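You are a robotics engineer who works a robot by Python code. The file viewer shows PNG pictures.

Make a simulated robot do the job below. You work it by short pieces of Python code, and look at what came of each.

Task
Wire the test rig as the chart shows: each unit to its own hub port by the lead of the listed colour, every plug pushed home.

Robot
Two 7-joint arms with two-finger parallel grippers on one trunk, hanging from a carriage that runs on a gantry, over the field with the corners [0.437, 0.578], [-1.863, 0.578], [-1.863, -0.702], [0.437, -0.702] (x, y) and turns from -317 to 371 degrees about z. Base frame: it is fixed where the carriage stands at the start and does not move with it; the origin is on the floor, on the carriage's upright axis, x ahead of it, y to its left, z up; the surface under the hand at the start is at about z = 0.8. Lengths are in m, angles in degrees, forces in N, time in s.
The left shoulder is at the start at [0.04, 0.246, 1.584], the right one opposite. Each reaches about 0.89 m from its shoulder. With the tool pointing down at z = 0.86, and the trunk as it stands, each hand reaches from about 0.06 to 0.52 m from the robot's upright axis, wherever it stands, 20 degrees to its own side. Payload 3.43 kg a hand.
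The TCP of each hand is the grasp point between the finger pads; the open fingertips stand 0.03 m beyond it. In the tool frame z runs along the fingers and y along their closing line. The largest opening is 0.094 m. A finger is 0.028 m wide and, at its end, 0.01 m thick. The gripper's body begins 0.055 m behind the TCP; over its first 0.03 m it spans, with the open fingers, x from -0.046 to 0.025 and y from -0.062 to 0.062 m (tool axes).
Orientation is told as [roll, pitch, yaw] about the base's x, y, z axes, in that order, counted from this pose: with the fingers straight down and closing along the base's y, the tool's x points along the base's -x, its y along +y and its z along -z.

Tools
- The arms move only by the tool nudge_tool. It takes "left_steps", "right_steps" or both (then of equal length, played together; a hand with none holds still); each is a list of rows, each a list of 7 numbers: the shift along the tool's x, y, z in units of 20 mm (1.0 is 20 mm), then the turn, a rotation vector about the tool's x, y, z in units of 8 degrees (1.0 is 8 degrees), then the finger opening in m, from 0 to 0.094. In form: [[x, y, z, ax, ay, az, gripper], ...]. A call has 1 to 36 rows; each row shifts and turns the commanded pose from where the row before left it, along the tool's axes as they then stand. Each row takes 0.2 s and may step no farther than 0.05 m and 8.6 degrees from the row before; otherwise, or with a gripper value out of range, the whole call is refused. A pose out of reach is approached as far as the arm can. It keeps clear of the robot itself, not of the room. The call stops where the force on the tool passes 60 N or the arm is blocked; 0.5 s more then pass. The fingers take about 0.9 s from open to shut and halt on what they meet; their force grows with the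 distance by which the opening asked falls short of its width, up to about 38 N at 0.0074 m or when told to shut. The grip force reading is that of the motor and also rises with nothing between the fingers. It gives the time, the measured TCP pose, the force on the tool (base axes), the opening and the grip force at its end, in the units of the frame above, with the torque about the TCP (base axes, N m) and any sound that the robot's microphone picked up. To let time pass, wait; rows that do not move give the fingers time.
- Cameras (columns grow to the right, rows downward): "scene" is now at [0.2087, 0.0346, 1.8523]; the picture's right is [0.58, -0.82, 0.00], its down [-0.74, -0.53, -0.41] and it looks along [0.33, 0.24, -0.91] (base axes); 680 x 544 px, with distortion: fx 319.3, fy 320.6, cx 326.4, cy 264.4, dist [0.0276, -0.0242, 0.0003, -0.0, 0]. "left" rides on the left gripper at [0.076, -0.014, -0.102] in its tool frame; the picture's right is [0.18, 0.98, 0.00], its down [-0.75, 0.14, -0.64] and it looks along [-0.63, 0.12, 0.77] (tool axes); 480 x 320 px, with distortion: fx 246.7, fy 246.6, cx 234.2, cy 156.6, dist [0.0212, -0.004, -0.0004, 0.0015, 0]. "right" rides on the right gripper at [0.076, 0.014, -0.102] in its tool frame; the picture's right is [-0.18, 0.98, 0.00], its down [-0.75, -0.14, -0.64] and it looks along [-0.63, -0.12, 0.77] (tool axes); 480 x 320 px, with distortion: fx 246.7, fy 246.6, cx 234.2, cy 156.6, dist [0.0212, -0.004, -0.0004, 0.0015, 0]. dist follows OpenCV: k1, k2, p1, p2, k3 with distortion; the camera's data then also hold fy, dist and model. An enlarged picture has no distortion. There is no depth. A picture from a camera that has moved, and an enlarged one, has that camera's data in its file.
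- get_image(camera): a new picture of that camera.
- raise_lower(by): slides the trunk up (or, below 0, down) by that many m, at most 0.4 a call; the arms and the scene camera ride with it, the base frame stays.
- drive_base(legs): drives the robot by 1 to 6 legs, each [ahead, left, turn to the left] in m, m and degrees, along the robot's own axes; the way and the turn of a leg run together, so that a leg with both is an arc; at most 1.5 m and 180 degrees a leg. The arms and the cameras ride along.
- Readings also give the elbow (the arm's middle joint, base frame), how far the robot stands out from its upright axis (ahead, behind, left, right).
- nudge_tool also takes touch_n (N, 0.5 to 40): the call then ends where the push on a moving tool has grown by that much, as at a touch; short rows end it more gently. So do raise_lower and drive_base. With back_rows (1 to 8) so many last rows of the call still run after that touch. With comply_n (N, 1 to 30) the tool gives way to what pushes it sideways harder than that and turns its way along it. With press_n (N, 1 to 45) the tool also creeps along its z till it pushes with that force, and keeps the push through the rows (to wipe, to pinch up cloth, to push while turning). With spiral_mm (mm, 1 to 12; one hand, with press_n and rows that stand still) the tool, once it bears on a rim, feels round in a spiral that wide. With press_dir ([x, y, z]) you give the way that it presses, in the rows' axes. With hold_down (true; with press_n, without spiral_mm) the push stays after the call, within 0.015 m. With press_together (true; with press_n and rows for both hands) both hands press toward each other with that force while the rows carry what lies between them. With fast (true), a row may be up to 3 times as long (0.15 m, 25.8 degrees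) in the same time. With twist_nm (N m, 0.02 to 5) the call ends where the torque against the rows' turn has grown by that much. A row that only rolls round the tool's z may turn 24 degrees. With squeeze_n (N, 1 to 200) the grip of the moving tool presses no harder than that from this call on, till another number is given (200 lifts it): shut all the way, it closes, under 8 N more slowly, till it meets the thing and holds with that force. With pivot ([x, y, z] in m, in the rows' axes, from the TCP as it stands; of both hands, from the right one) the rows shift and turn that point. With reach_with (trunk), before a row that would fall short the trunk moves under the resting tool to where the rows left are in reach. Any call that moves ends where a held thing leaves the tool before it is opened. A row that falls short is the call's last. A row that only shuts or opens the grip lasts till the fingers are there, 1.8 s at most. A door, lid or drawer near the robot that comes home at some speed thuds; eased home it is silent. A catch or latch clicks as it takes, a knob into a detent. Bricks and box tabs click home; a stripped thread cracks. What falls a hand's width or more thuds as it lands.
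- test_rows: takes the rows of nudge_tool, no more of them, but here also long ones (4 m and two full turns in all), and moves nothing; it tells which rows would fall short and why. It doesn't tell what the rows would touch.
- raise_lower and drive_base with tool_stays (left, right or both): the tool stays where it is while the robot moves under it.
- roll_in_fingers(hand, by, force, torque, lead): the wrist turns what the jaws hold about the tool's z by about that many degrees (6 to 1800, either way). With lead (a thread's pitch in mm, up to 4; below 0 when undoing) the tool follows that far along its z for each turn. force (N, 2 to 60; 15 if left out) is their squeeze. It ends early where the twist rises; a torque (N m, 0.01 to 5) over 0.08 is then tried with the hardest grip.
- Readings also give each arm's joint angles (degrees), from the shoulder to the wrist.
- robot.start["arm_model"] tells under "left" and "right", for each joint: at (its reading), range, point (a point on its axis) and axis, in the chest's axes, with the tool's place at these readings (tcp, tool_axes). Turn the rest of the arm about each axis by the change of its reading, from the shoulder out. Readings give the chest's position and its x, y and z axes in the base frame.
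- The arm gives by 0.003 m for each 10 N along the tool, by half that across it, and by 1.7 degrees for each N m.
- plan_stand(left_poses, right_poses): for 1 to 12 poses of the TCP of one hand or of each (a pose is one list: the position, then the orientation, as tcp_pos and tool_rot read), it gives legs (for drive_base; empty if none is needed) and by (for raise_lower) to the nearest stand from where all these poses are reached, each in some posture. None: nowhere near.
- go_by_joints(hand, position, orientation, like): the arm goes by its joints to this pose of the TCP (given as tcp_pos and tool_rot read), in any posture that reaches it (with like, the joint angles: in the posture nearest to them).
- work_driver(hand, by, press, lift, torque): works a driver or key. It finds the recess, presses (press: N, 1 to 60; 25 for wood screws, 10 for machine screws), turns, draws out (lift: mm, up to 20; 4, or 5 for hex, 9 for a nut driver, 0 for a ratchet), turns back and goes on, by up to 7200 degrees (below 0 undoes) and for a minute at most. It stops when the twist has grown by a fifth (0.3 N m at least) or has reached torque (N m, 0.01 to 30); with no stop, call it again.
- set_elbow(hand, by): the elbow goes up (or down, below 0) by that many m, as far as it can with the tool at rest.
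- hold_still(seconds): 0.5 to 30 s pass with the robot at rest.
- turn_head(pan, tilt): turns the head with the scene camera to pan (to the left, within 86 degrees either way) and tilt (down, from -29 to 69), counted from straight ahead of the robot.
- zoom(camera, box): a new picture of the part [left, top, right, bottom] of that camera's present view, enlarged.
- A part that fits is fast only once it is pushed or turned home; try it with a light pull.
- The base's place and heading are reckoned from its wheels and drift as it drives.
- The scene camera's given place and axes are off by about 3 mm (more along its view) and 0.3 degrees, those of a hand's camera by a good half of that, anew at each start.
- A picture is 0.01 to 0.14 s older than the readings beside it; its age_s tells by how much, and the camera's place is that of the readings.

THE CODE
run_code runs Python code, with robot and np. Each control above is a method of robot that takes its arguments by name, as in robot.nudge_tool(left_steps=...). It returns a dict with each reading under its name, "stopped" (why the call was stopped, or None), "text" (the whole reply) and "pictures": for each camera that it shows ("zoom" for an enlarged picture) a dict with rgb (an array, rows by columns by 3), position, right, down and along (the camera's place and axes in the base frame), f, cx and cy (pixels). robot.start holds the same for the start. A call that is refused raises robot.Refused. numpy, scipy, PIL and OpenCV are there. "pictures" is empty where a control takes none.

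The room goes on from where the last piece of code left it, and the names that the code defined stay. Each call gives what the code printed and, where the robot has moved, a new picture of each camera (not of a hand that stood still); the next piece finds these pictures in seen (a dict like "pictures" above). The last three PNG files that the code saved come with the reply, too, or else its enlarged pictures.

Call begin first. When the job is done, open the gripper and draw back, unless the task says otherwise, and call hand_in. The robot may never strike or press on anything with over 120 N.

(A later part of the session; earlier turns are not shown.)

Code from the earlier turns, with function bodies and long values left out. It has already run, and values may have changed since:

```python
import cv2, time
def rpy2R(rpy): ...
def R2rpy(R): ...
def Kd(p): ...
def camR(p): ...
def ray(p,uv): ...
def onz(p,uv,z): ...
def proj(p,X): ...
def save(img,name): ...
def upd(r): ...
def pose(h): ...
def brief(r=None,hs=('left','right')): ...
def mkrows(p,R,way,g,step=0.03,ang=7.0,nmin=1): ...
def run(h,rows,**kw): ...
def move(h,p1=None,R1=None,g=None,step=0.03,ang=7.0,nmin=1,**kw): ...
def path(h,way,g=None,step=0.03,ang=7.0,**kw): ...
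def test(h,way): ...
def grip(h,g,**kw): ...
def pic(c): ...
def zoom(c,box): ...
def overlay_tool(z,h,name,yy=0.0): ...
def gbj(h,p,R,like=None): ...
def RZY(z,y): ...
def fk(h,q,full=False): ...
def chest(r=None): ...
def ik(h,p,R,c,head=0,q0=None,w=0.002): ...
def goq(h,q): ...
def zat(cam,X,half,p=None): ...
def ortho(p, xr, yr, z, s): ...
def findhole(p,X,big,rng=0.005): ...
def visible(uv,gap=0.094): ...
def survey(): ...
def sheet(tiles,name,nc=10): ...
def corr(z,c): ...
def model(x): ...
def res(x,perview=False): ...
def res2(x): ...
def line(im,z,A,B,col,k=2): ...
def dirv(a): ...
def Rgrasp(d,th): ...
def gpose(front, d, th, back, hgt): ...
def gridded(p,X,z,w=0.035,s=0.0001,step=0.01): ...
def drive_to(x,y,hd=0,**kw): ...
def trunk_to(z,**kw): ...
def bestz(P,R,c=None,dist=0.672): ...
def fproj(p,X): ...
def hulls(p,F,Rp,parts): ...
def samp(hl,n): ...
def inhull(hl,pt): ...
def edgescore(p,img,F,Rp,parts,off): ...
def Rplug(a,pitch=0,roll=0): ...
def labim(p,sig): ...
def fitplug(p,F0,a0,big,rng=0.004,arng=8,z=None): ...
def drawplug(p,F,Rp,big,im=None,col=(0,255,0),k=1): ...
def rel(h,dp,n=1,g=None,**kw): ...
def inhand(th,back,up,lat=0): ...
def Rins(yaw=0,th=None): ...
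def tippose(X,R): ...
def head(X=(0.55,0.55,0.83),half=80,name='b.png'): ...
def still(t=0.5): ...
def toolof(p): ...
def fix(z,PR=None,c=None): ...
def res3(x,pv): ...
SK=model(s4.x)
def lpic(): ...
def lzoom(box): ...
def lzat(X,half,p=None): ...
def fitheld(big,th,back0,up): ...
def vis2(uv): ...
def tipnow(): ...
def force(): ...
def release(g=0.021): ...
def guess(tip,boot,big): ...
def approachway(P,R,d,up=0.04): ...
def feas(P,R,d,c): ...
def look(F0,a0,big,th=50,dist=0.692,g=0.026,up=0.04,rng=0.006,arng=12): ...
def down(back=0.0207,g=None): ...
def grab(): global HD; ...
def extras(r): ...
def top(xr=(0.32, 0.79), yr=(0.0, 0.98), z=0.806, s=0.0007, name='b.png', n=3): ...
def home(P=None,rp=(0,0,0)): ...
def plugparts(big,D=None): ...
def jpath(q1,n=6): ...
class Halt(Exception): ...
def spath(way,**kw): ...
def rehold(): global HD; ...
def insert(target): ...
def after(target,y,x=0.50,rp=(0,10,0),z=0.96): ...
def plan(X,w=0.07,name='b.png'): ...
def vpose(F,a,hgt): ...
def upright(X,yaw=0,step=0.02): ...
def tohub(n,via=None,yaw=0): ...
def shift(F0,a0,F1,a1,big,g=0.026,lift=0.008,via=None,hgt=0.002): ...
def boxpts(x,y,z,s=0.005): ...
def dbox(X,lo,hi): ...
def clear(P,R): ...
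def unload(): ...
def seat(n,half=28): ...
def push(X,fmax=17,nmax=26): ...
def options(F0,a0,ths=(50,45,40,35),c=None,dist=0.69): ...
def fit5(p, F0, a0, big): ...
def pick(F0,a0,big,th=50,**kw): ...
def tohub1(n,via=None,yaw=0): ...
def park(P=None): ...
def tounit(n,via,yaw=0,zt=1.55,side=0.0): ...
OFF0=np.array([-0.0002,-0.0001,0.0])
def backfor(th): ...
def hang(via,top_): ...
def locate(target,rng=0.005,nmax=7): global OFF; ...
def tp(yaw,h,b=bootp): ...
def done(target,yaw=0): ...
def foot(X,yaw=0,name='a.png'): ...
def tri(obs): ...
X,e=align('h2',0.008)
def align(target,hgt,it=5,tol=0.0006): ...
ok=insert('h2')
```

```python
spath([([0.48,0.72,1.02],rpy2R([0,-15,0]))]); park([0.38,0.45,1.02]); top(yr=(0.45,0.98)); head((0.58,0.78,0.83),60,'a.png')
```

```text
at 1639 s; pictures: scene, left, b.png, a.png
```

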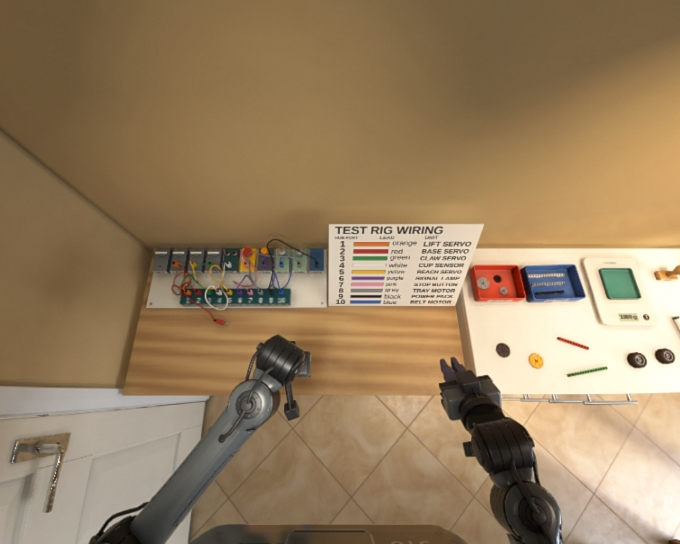

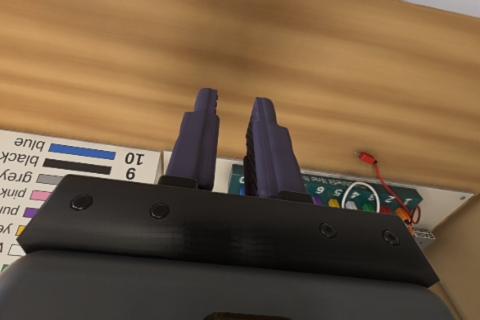

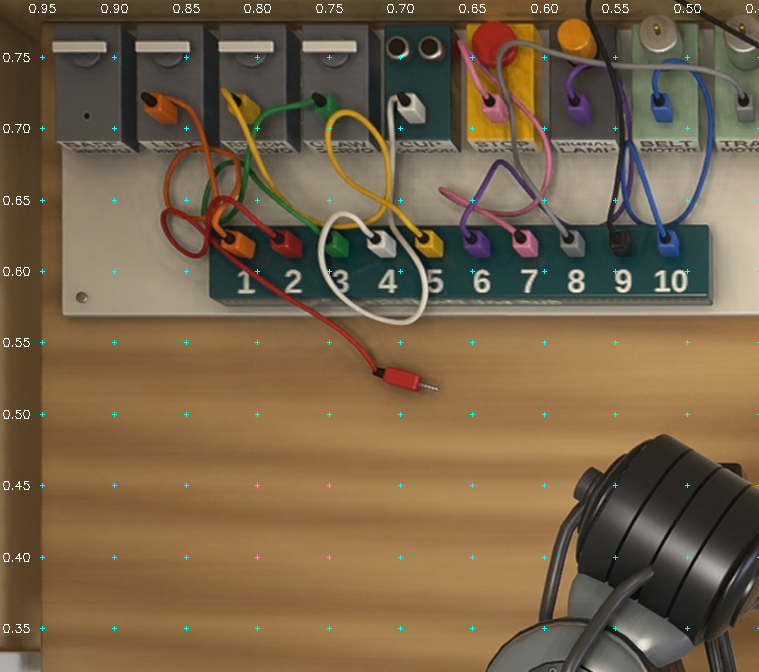

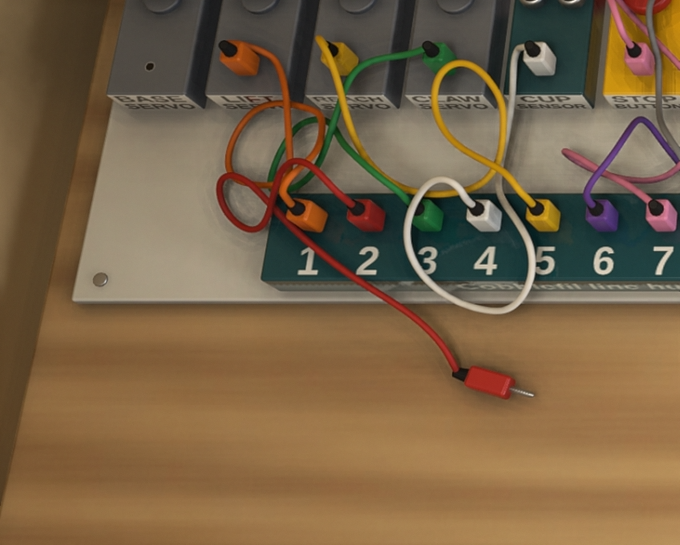

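```python
F0,a0=guess((0.517,0.675),(0.529,0.718),False); print(F0,a0,clear(*vpose(F0,a0,0.002)))
F1=np.array([0.385,0.73,0.806]); a1=195; options(F1,a1,ths=(50,))
P,R=vpose(F0,a0,0.002); print(ik('left',P,R,chest()[0]), test('left',[(P+[0,0,0.045],R),(P,R)]))
```

```text
[0.5201 0.6862 0.806 ] 254.40718906073363 {'hub': 53, 'units': 101, 'tops': 128, 'plugs': 21, 'chart': 251, 'wall': 186}
50 [0.1138 0.3667 1.4859] {'hub': 52, 'units': 111, 'tops': 123, 'plugs': 40, 'chart': 340, 'wall': 144} [  21.   10.   15.   32.    0. -105.   -5.] every row is in reach
(array([ 10.,  -7.,  24.,  58.,  24., -62.,  30.]), 0.0, 0.0, array([0.24, 0.58, 1.21])) every row is in reach
at 1639 s; pictures: scene
```

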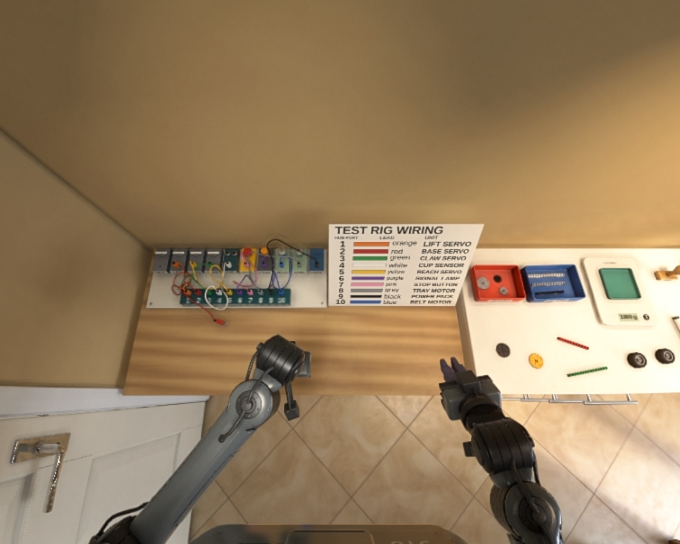

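```python
P,R=vpose(F0,a0,0.045); spath([(P+[-0.03,0,0.09],R)],g=0.026,step=0.025)
F,a=shift(F0,a0,F1,a1,False,via=[0.47,0.69,0.845]); brief(hs=['left'])
```

```text
fit [0.5235 0.6886 0.806 ] 253.9 2.69
gap 0.0109
pull [ 0.59  0.27 -0.05]
now [0.3972 0.7243 0.806 ] 195.9 0.83
left p [0.3974 0.7331 0.8814] rot [0.1, 0.1, 15.4] F [0.21, -0.17, -0.02] M [-0.01, -0.01, 0.03] gap 0.0259 0.1 q [-16.9, -1.9, 23.1, 90.3, -16.7, -73.2, 8.7] elb [0.0824, 0.6139, 1.2038]
  base [0.1125, 0.3694, 0.1] chest [0.1138, 0.3667, 1.5346] t 1658.4 STOP: None
   stops so far 2
at 1658 s; pictures: scene, left, a.png, d.png
```

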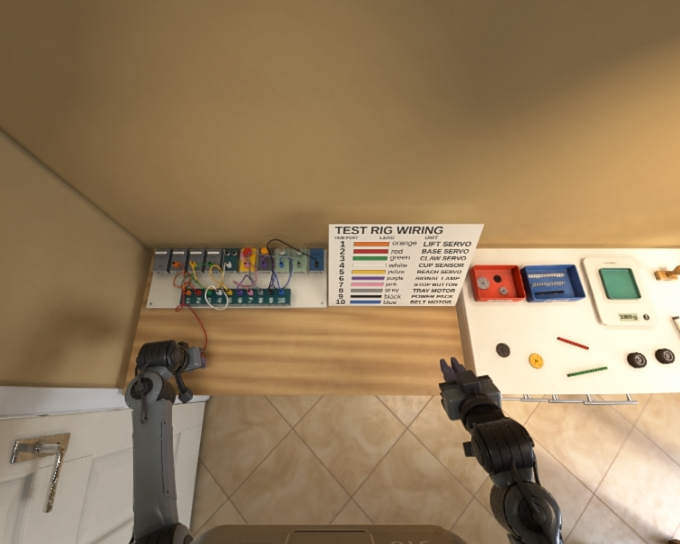

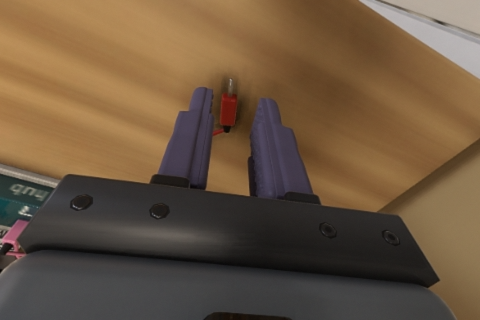

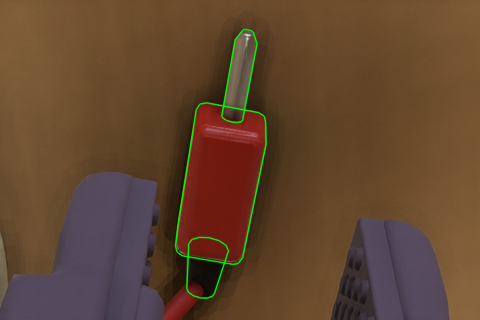

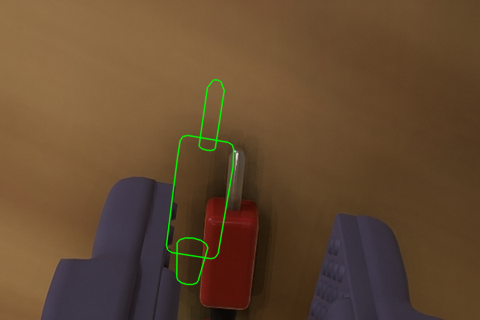

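```python
Fg=np.array([0.408,0.735,0.806]); z=lzat(Fg-dirv(200)*0.015,90); F,a,sc=fitplug(z,Fg,200,False,rng=0.008,arng=12); print(F,a,sc); save(drawplug(z,F,Rplug(a),False),'a.png'); options(F,a,ths=(50,))
head((0.54,0.76,0.83),65,'b.png')
```

```text
[0.4076 0.7352 0.806 ] 200.3837925562351 2.4414730072021484
50 [0.1138 0.3667 1.465 ] {'hub': 35, 'units': 99, 'tops': 107, 'plugs': 34, 'chart': 350, 'wall': 123} [  23.   11.   19.   32.    2. -107.   -4.] every row is in reach
at 1658 s; pictures: scene, a.png, b.png
```

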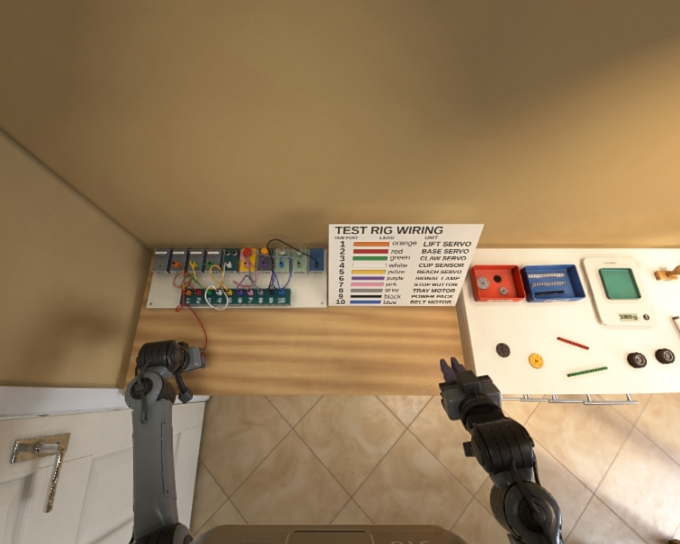

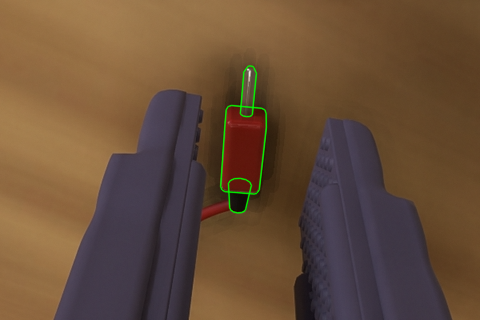

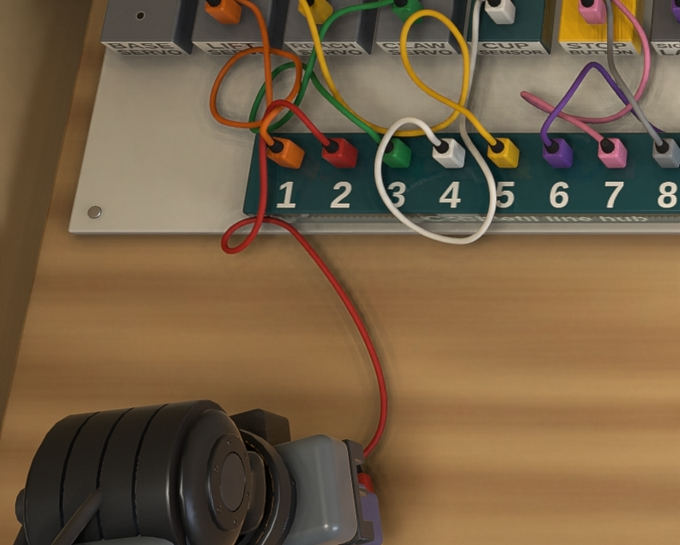

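```python
pick(F,a,False,th=50)
```

```text
left p [0.4408 0.7477 0.8715] rot [0.3, 50.1, 20.3] F [-0.13, -0.19, -0.13] M [0.0, -0.01, -0.03] gap 0.0259 0.0 q [27.1, 13.4, 24.7, 23.1, -25.7, -104.4, 20.3] elb [0.3282, 0.7044, 1.2302]
  base [0.1125, 0.3694, 0.1] chest [0.1156, 0.3666, 1.5079] t 1662.9 STOP: None
   stops so far 2
fit [0.4071 0.7359 0.806 ] 200.1 2.42
{'hub': 35, 'units': 99, 'tops': 108, 'plugs': 34, 'chart': 350, 'wall': 123}
corner [0.4261 0.7418 0.7996] F [ 0.07 -0.13 -0.02] touch
fit [0.4074 0.7343 0.8056] 200.3 2.43 back 20.2 side -0.6
gap 0.0107 38.3 [ 0.03 -0.26  0.14]
gap 0.0107 [ 0.12 -0.29 -0.19] th 49.801843610198524
held: back 21.0 lat 0.2 score 0.75
at 1671 s; pictures: scene, right, left, a.png, b.png, c.png
```

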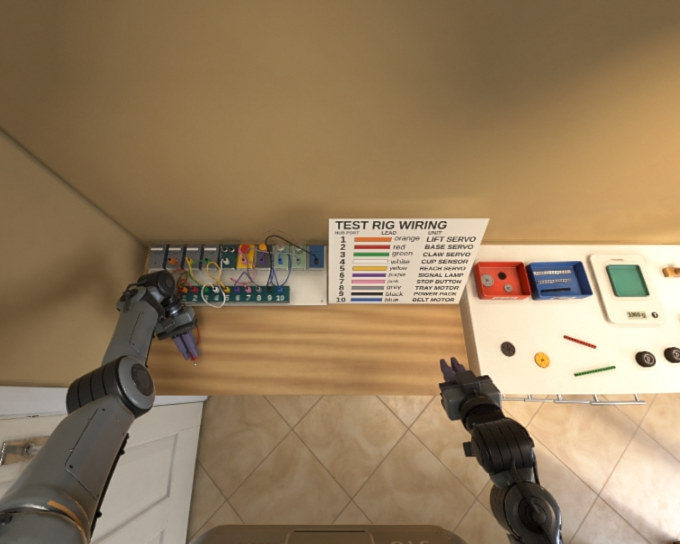

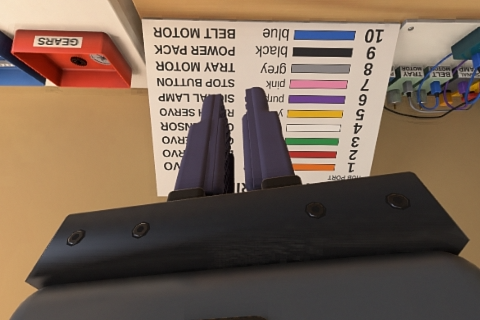

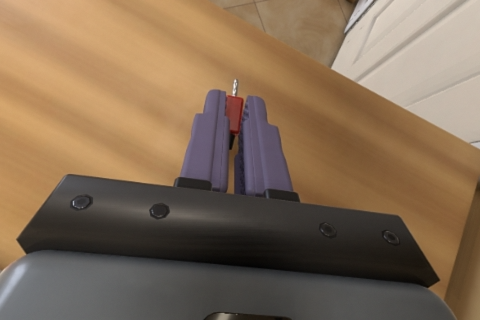

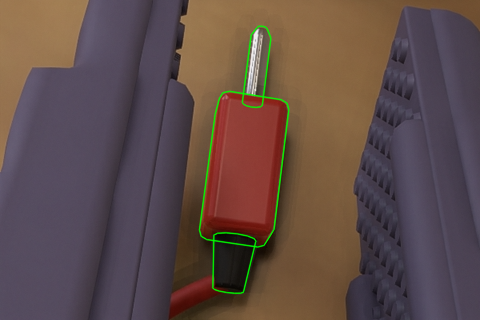

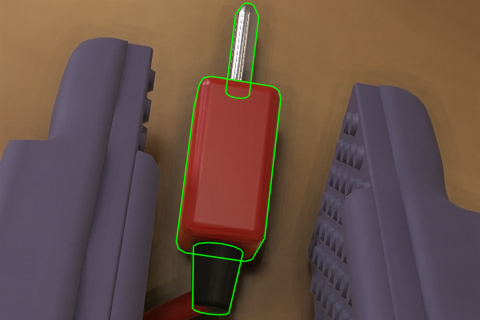

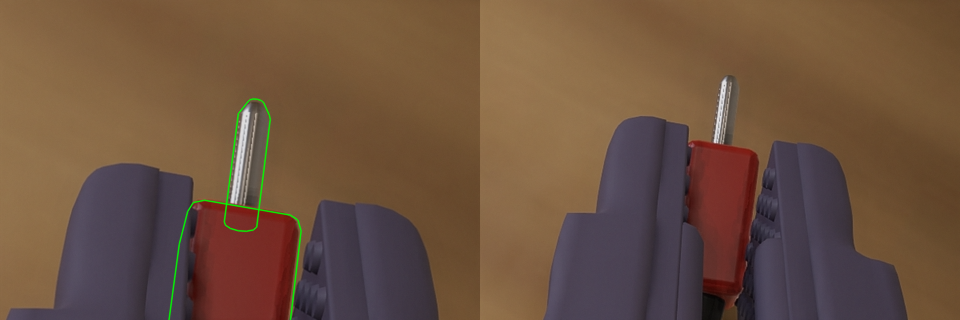

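```python
X=SK['BASE']
for zc in (1.50,1.53):
  for yaw in (10,20,30):
    P,R=tippose(X+[0,0,-0.014],Rins(yaw)); q=ik('left',P,R,np.r_[chest()[0][:2],zc]); print(zc,yaw,clear(P,R),q)
upright([0.52,0.78,0.95],yaw=20); brief(hs=['left']); head((0.60,0.80,0.85),70,'b.png')
```

```text
1.5 10 {'hub': 54, 'units': 72, 'tops': 70, 'plugs': 39, 'chart': 462, 'wall': 14} (array([ 21.,  22.,  15.,  34., -19., -17.,   6.]), 0.0, 0.0, array([0.29, 0.75, 1.22]))
1.5 20 {'hub': 44, 'units': 63, 'tops': 62, 'plugs': 41, 'chart': 444, 'wall': 24} (array([ 19.,  18.,  15.,  40., -10., -22.,  10.]), 0.0, 0.0, array([0.29, 0.72, 1.21]))
1.5 30 {'hub': 40, 'units': 57, 'tops': 52, 'plugs': 25, 'chart': 422, 'wall': 35} (array([ 19.,  15.,  14.,  41.,   1., -24.,  14.]), 0.0, 0.0, array([0.29, 0.71, 1.2 ]))
1.53 10 {'hub': 54, 'units': 72, 'tops': 70, 'plugs': 39, 'chart': 462, 'wall': 14} (array([ 37.,  17.,  86.,  10.,  -3., -20., -77.]), 0.0029, 0.2, array([0.35, 0.74, 1.28]))
1.53 20 {'hub': 44, 'units': 63, 'tops': 62, 'plugs': 41, 'chart': 444, 'wall': 24} (array([ 29.,  19.,  13.,  18.,  -8., -10.,   8.]), 0.0001, 0.0, array([0.33, 0.73, 1.27]))
1.53 30 {'hub': 40, 'units': 57, 'tops': 52, 'plugs': 25, 'chart': 422, 'wall': 35} (array([ 28.,  16.,  13.,  21.,   1., -13.,  13.]), 0.0, 0.0, array([0.33, 0.71, 1.26]))
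tip min z on the way 0.828
left p [0.4964 0.7708 0.9988] rot [-0.3, -40.4, 20.1] F [-0.36, -0.09, -0.19] M [-0.01, 0.0, 0.02] gap 0.0107 38.3 q [-21.4, -9.4, 26.5, 112.2, -9.9, -48.4, 2.3] elb [0.0583, 0.5708, 1.1822]
  base [0.1125, 0.3694, 0.1] chest [0.1145, 0.3661, 1.506] t 1676.5 STOP: None
   stops so far 2
at 1676 s; pictures: scene, left, b.png
```

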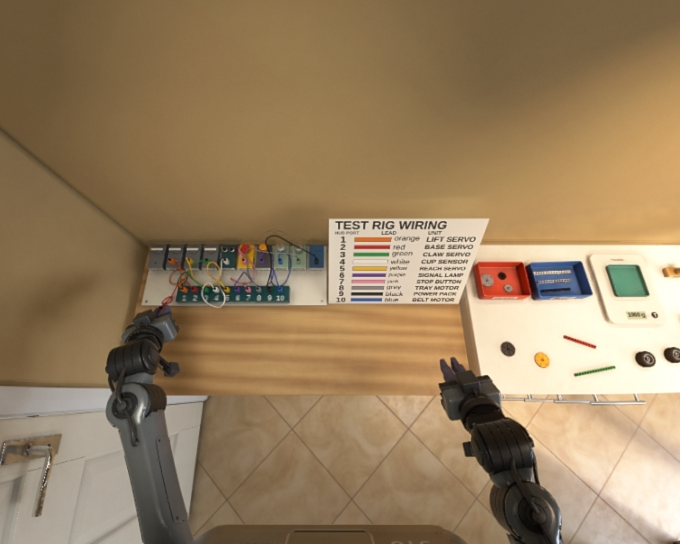

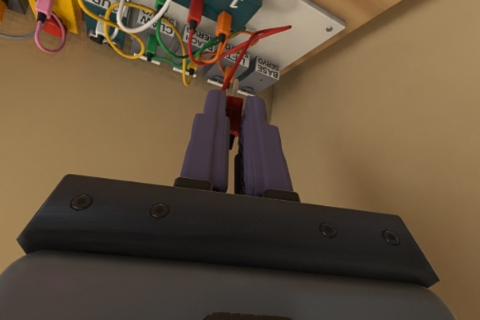

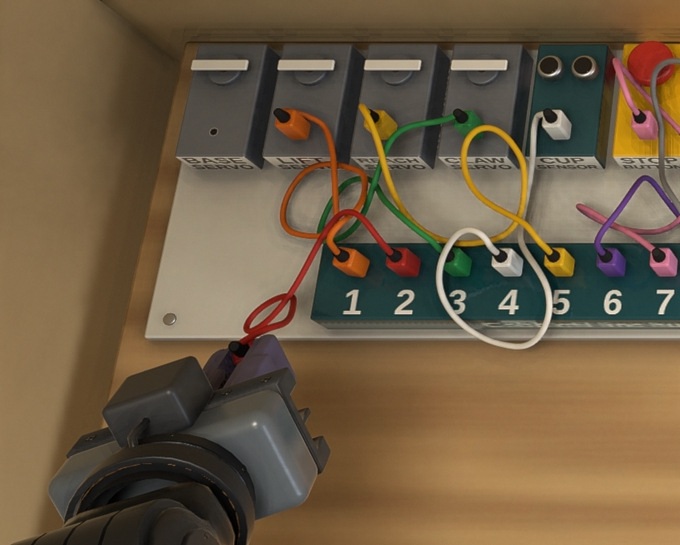

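```python
ps=robot.get_image(camera='scene')['pictures']['scene']; pl=robot.get_image(camera='left')['pictures']['left']
for uv in [(0,128),(74,187),(148,246)]:
    v=ray(ps,np.array(uv,float)); t=(0.78-ps['position'][0])/v[0]; print('scene',ps['position']+t*v)
for uv in [(273,100),(272,120)]:
    v=ray(pl,np.array(uv,float)); t=(0.78-pl['position'][0])/v[0]; print('left',pl['position']+t*v)
save(lzoom([220,40,340,120])['rgb'],'a.png')
```

```text
scene [0.78   0.9759 1.3101]
scene [0.78   0.9719 1.1203]
scene [0.78   0.9708 0.7814]
left [0.78   0.9867 0.8171]
left [0.78   0.9893 0.8593]
at 1676 s; pictures: a.png
```

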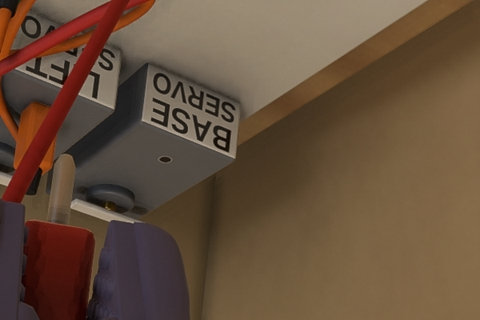

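```python
yaw=20; X=SK['BASE']; OFF=OFF0.copy()
trunk_to(1.49,tool_stays='left'); still()
spath([tippose([0.60,0.87,0.96],Rins(yaw)),tippose([0.66,0.895,0.94],Rins(yaw))],step=0.01,touch_n=6); still(); brief(hs=['left'])
head((0.64,0.85,0.85),60,'b.png')
```

```text
left p [0.6363 0.8869 0.9877] rot [-0.1, -39.9, 19.9] F [-0.21, 0.39, -0.35] M [-0.02, 0.01, 0.0] gap 0.0107 37.7 q [4.5, 7.6, 31.5, 83.2, -17.3, -50.0, 6.6] elb [0.2101, 0.6748, 1.1628]
  base [0.1125, 0.3694, 0.1] chest [0.1148, 0.3671, 1.4913] t 1686.4 STOP: None
   stops so far 2
at 1686 s; pictures: scene, right, left, b.png
```

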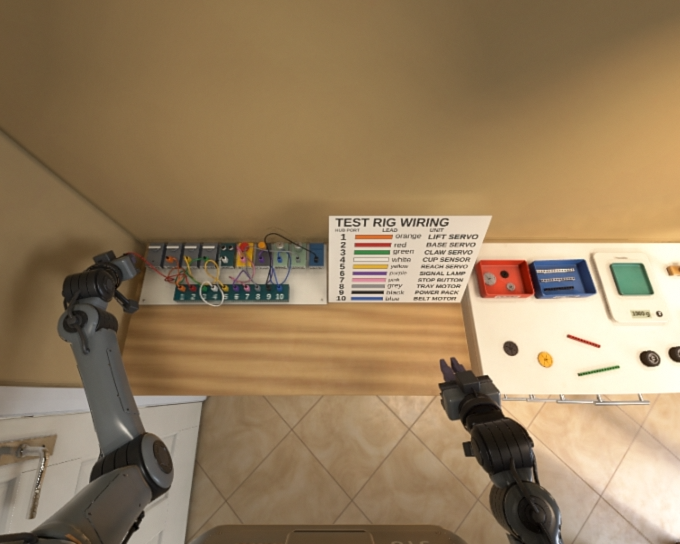

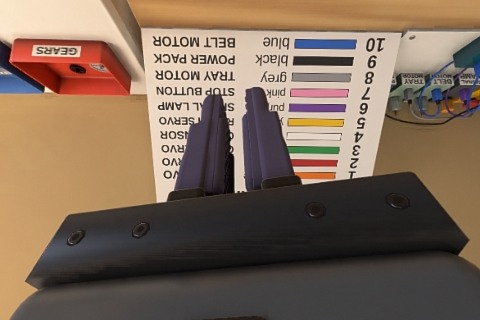

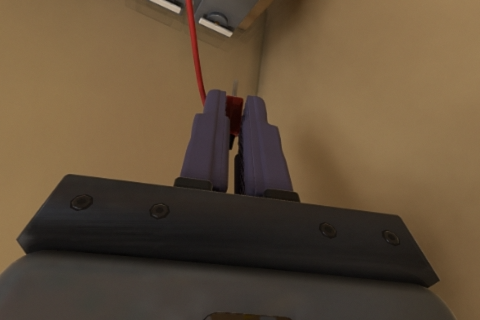

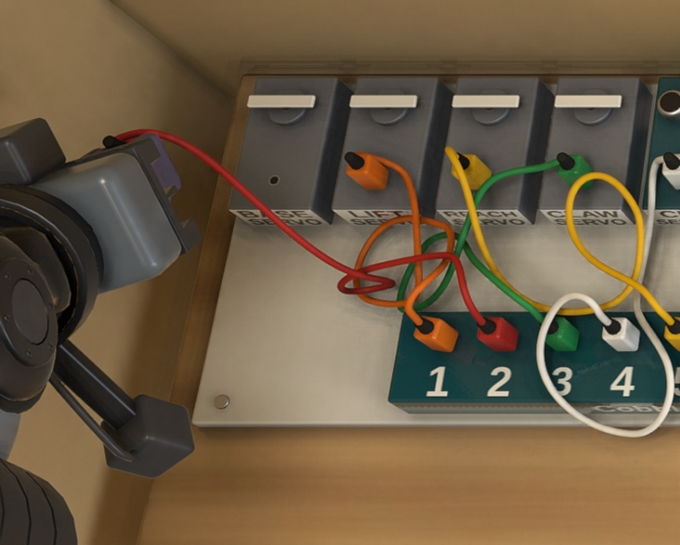

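```python
spath([tippose([0.675,0.903,0.875],Rins(yaw)),tippose(X+[0,0,0.02],Rins(yaw))],step=0.006,touch_n=5); still(); brief(hs=['left'])
save(rehold(),'c.png'); X,e=align('BASE',0.008); foot(X,yaw); head((0.66,0.86,0.85),50,'b.png')
```

```text
left p [0.6793 0.8959 0.9026] rot [-0.1, -39.9, 19.9] F [0.29, -0.23, -0.01] M [-0.03, -0.02, -0.01] gap 0.0107 37.9 q [15.0, 12.3, 26.1, 54.6, -10.3, -33.2, 1.8] elb [0.2625, 0.699, 1.1828]
  base [0.1125, 0.3694, 0.1] chest [0.1149, 0.3671, 1.4913] t 1691.4 STOP: None
   stops so far 2
held: back 21.0 lat -0.1 score 0.65
located by [('BASE', 0.01)] of 1 OFF [ 0.2 -0.5 -0.5]
  err mm [ -1.0029   0.5893 -12.0348]
located by [('BASE', 0.01)] of 1 OFF [0.  0.3 0.3]
  err mm [ 0.4709  0.4229 -0.4328]
located by [('BASE', 0.01)] of 1 OFF [-0.   0.2  0.3]
  err mm [ 0.4424  0.5206 -0.4437]
located by [('BASE', 0.01)] of 1 OFF [-0.5  0.2 -0.5]
  err mm [-0.5989 -0.5195  0.4915]
located by [('BASE', 0.0)] of 1 OFF [-0.5 -0.4 -0.3]
  err mm [-0.2608 -0.087   0.6599]
at 1696 s; pictures: scene, left, c.png, a.png, b.png
```

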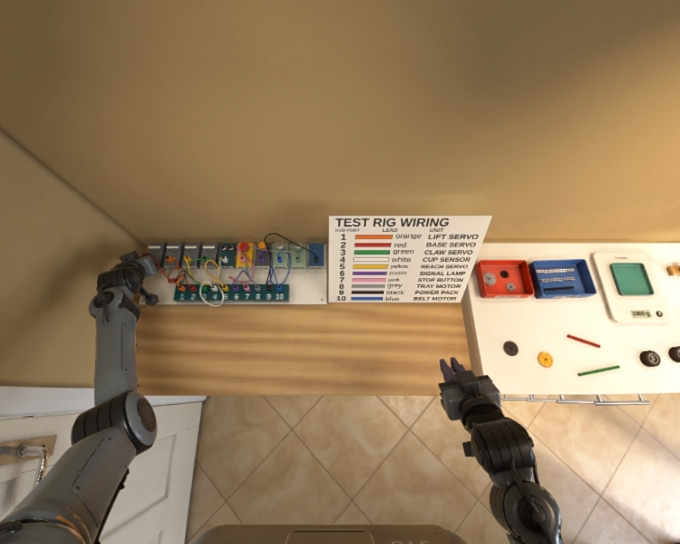

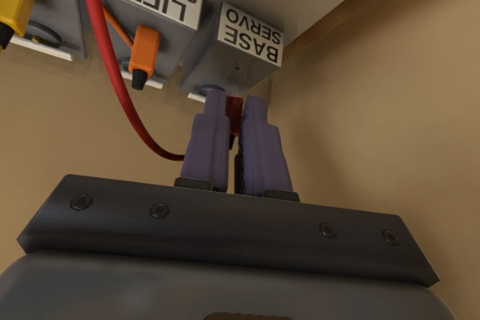

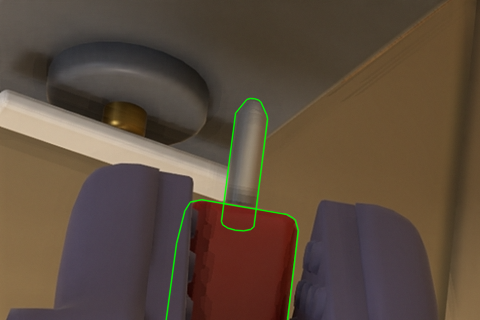

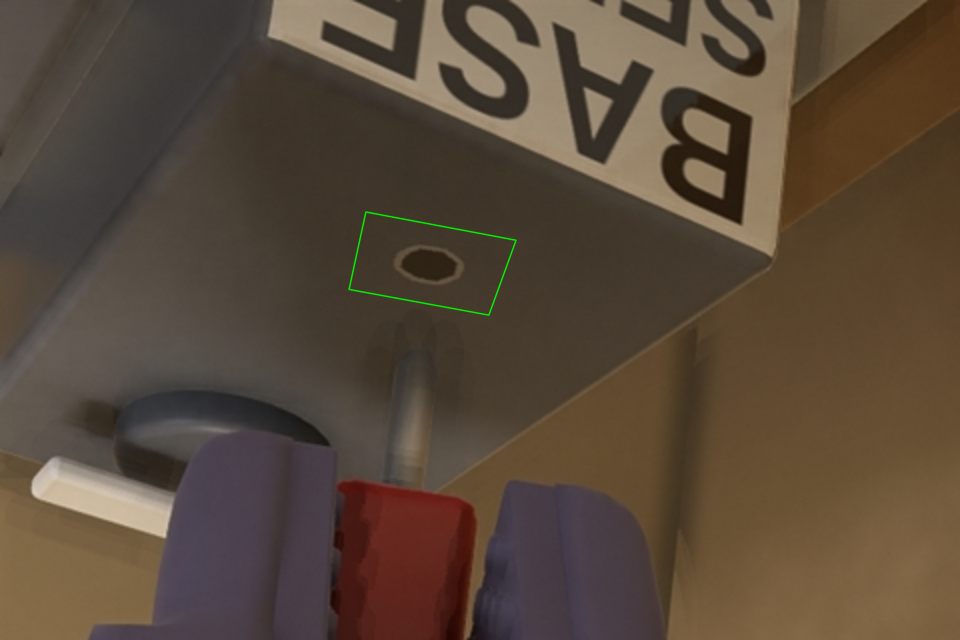

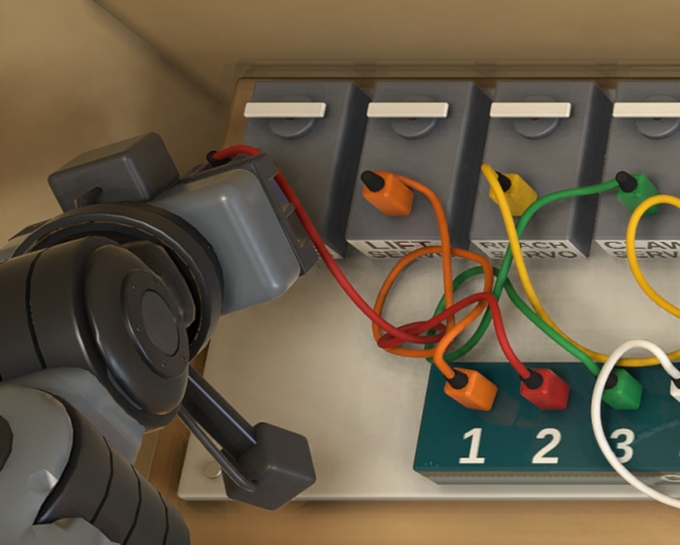

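```python
ok=insert('BASE'); print(ok)
if ok: done('BASE',yaw=20)
```

```text
located by [('BASE', 0.0)] of 1 OFF [-0.5 -0.4 -0.3]
  err mm [-0.2608 -0.087  -3.3401]
located by [('BASE', 0.01)] of 1 OFF [-0.  -0.1 -0.4]
  err mm [-0.5257 -0.3206 -0.4597]
located by [('BASE', 0.02)] of 1 OFF [0.3 0.3 0.2]
  err mm [ 1.682   0.1774 -0.9792]
located by [('BASE', 0.02)] of 1 OFF [0.1 0.8 0.8]
  err mm [-0.5755 -0.2969 -0.3609]
located by [('BASE', 0.01)] of 1 OFF [-0.1 -0.2  0.1]
  err mm [0.0669 0.2538 0.0479]
STOPPED stopped in row 6 (left hand): the force on the tool changed by as much as was asked; the commanded pose now lies on the row's line, as far along as the tool got
tip-X [ 0.8331 -0.2538 -1.2479] [-0.89 -0.11  0.35]
3.0:(-1,-1,2) 3.0:(-2,-0,1) 2.9:(-3,-1,2) 3.9:(-2,-1,3) 4.5:(-2,-1,4) 7.2:(-1,-0,3) 8.6:(-3,-1,5) 9.2:(-4,-1,6) 9.2:(-3,-1,7) 10.1:(-4,-1,10) 12.5:(-4,-2,8) 12.5:(-3,-1,8)* 14.2:(-3,-1,10) 14.2:(-6,-2,14) 14.1:(-7,-3,16) 14.3:(-7,-4,20)
heard [('heard', 'snap')] depth 14.3 of 14.0 gap 0.0107
OK
True
unloaded [2.09 2.36 0.37]
no holes
at 1727 s; pictures: scene, left, a.png, c.png
```

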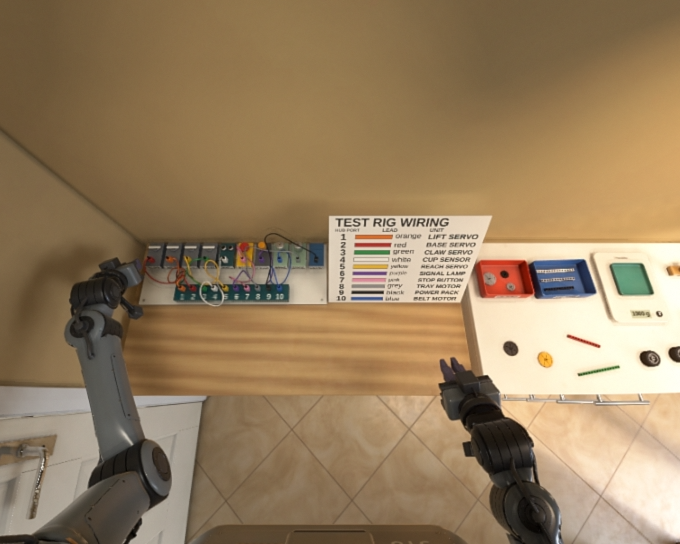

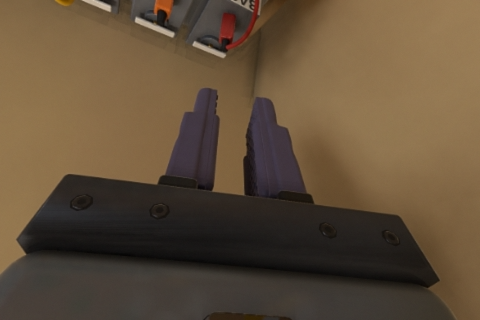

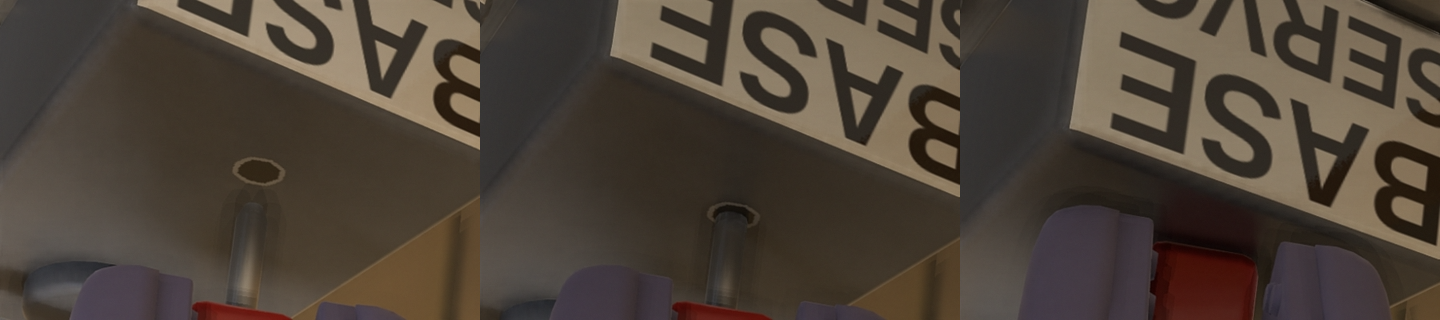

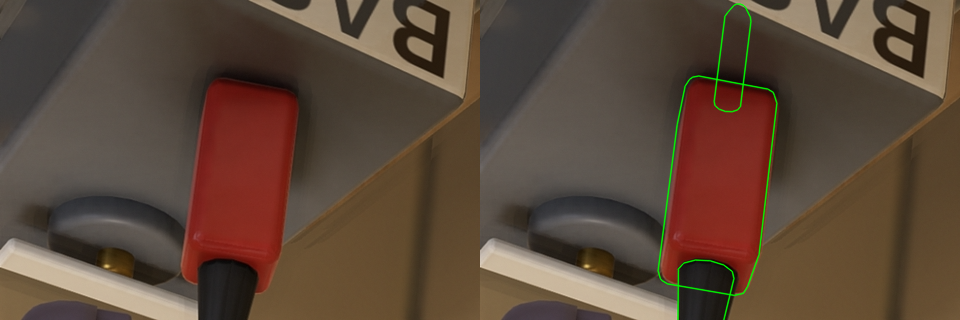

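```python
P,R=pose('left'); spath([(P+[-0.06,-0.04,0.03],R),([0.49,0.80,0.99],rpy2R([0,-40,10]))],step=0.015); still()
grip('left',0.094)
Rl=rpy2R([0,-42,0])
for y in (0.84,0.72,0.60,0.48):
    P=np.array([0.50,y,0.875]); print(y,clear(P,Rl),ik('left',P,Rl,chest()[0]))
spath([([0.50,0.84,0.875],Rl)],step=0.012,touch_n=6); still(); brief(hs=['left'])
def tiles(names,half=20):
    T=[]
    for n in names:
        z=lzat(SK[n]+[0,0,0.008],half*2); 
        im=z['rgb'].copy(); X=SK[n]
        a,b=[tuple(np.round(proj(z,X+[-0.006,s*0.011,0])).astype(int)) for s in (-1,1)]
        for s in (-1,1):
            a,b=[tuple(int(v) for v in np.round(proj(z,X+[-0.006,s*k,0]))) for k in (0.008,0.013)]; cv2.line(im,a,b,(0,255,0),1)
        im=np.ascontiguousarray(im[::-1,::-1]); cv2.putText(im,n,(4,18),0,0.6,(255,255,0),2); T.append(im)
    return T
T=tiles(['BASE','LIFT','REACH','h1','h2','h3'])
save(np.vstack([np.hstack(T[:3]),np.hstack(T[3:])]),'a.png')
```

```text
0.84 {'hub': 134, 'units': 217, 'tops': 237, 'plugs': 137, 'chart': 439, 'wall': 71} (array([-19.,  19.,  20.,  80., -28., -18.,  16.]), 0.0, 0.0, array([0.08, 0.73, 1.18]))
0.72 {'hub': 134, 'units': 217, 'tops': 237, 'plugs': 136, 'chart': 330, 'wall': 191} (array([-24.,  11.,   8.,  91., -13., -25.,  12.]), 0.0, 0.0, array([0.05, 0.68, 1.17]))
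0.6 {'hub': 134, 'units': 217, 'tops': 237, 'plugs': 136, 'chart': 231, 'wall': 283} (array([-24.,   5.,  -7.,  94.,   5., -28.,   5.]), 0.0, 0.0, array([0.05, 0.64, 1.17]))
0.48 {'hub': 134, 'units': 217, 'tops': 237, 'plugs': 137, 'chart': 163, 'wall': 283} (array([-20.,  -3., -21.,  89.,  23., -27.,  -3.]), 0.0, 0.0, array([0.06, 0.58, 1.16]))
left p [0.4996 0.8405 0.8757] rot [0.1, -41.9, 0.1] F [0.26, -0.04, 0.24] M [0.0, -0.02, 0.01] gap 0.0937 0.1 q [-13.2, 6.3, 36.5, 79.2, -36.6, -26.2, -0.3] elb [0.1023, 0.67, 1.1627]
  base [0.1125, 0.3694, 0.1] chest [0.1149, 0.3671, 1.4911] t 1737.2 STOP: None
   stops so far 2
at 1737 s; pictures: scene, left, a.png
```

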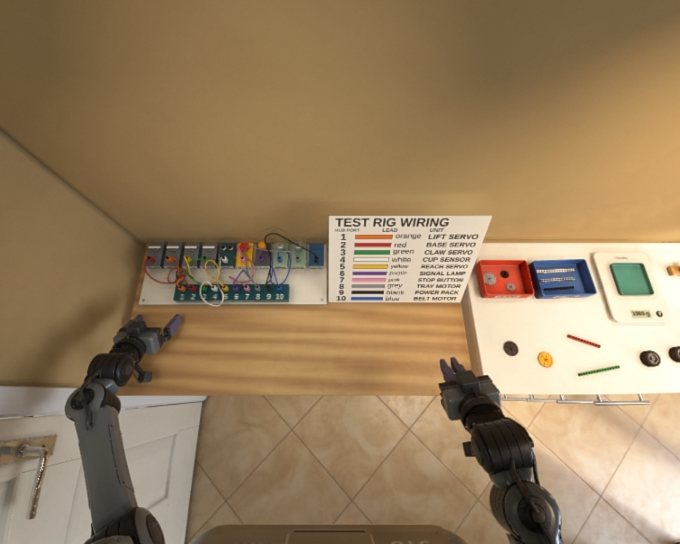

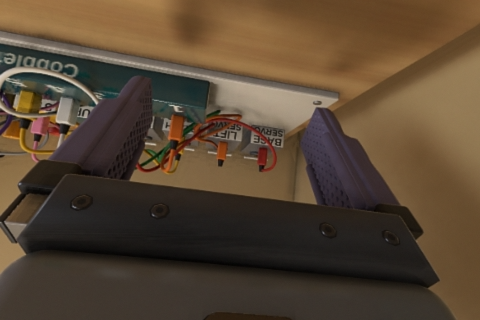

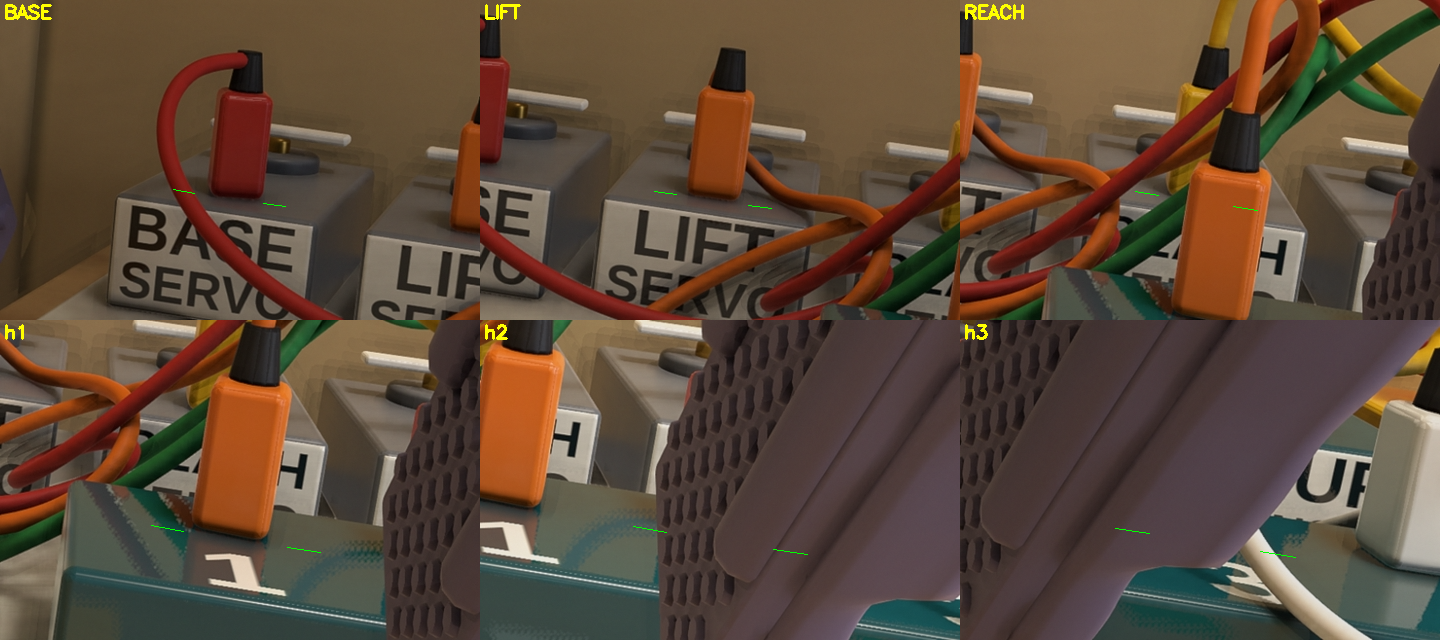

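```python
out=[]
for y,names in [(0.755,['REACH','CLAW','h2','h3']),(0.675,['CUP','STOP','h4','h5'])]:
    spath([([0.50,y,0.875],Rl)],step=0.012,touch_n=6); still(); out.append(tiles(names))
for T,nm in zip(out,('a.png','b.png')): save(np.vstack([np.hstack(T[:2]),np.hstack(T[2:])]),nm)
```

```text
at 1746 s; pictures: scene, left, a.png, b.png
```

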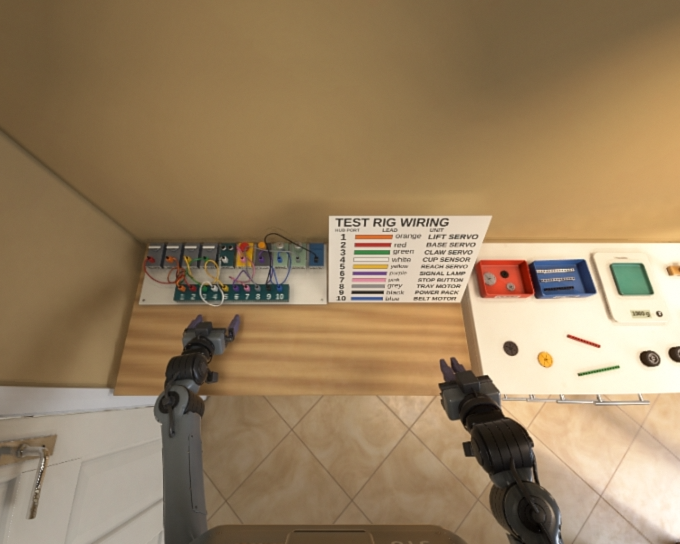

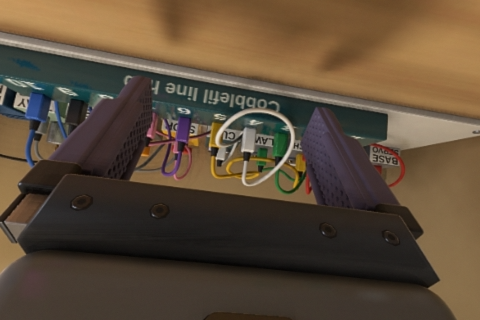

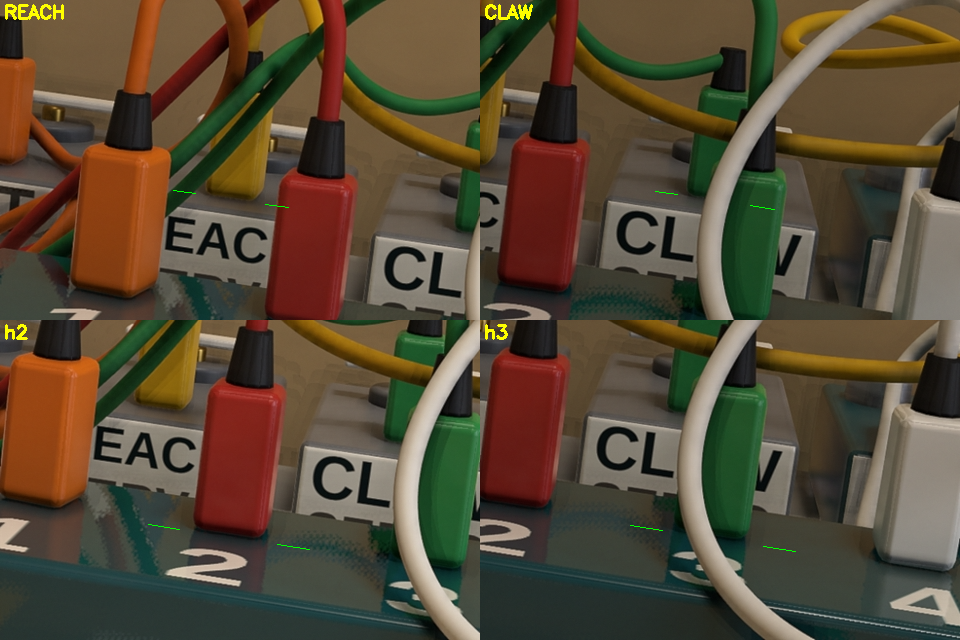

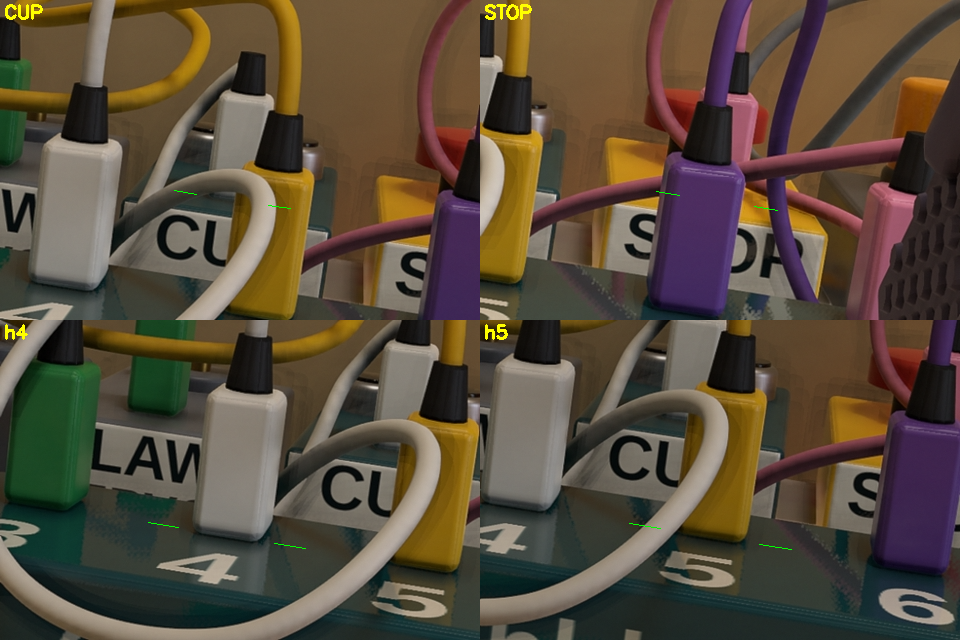

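```python
out=[]
for y,names in [(0.605,['STOP','SIGNAL','h6','h7']),(0.535,['BELT','h8','h9','h10']),(0.44,['BELT','TRAY','POWER','h10'])]:
    spath([([0.50,y,0.875],Rl)],step=0.012,touch_n=6); still(); out.append(tiles(names))
for T,nm in zip(out,('a.png','b.png','c.png')): save(np.vstack([np.hstack(T[:2]),np.hstack(T[2:])]),nm)
```

```text
at 1758 s; pictures: scene, left, a.png, b.png, c.png
```

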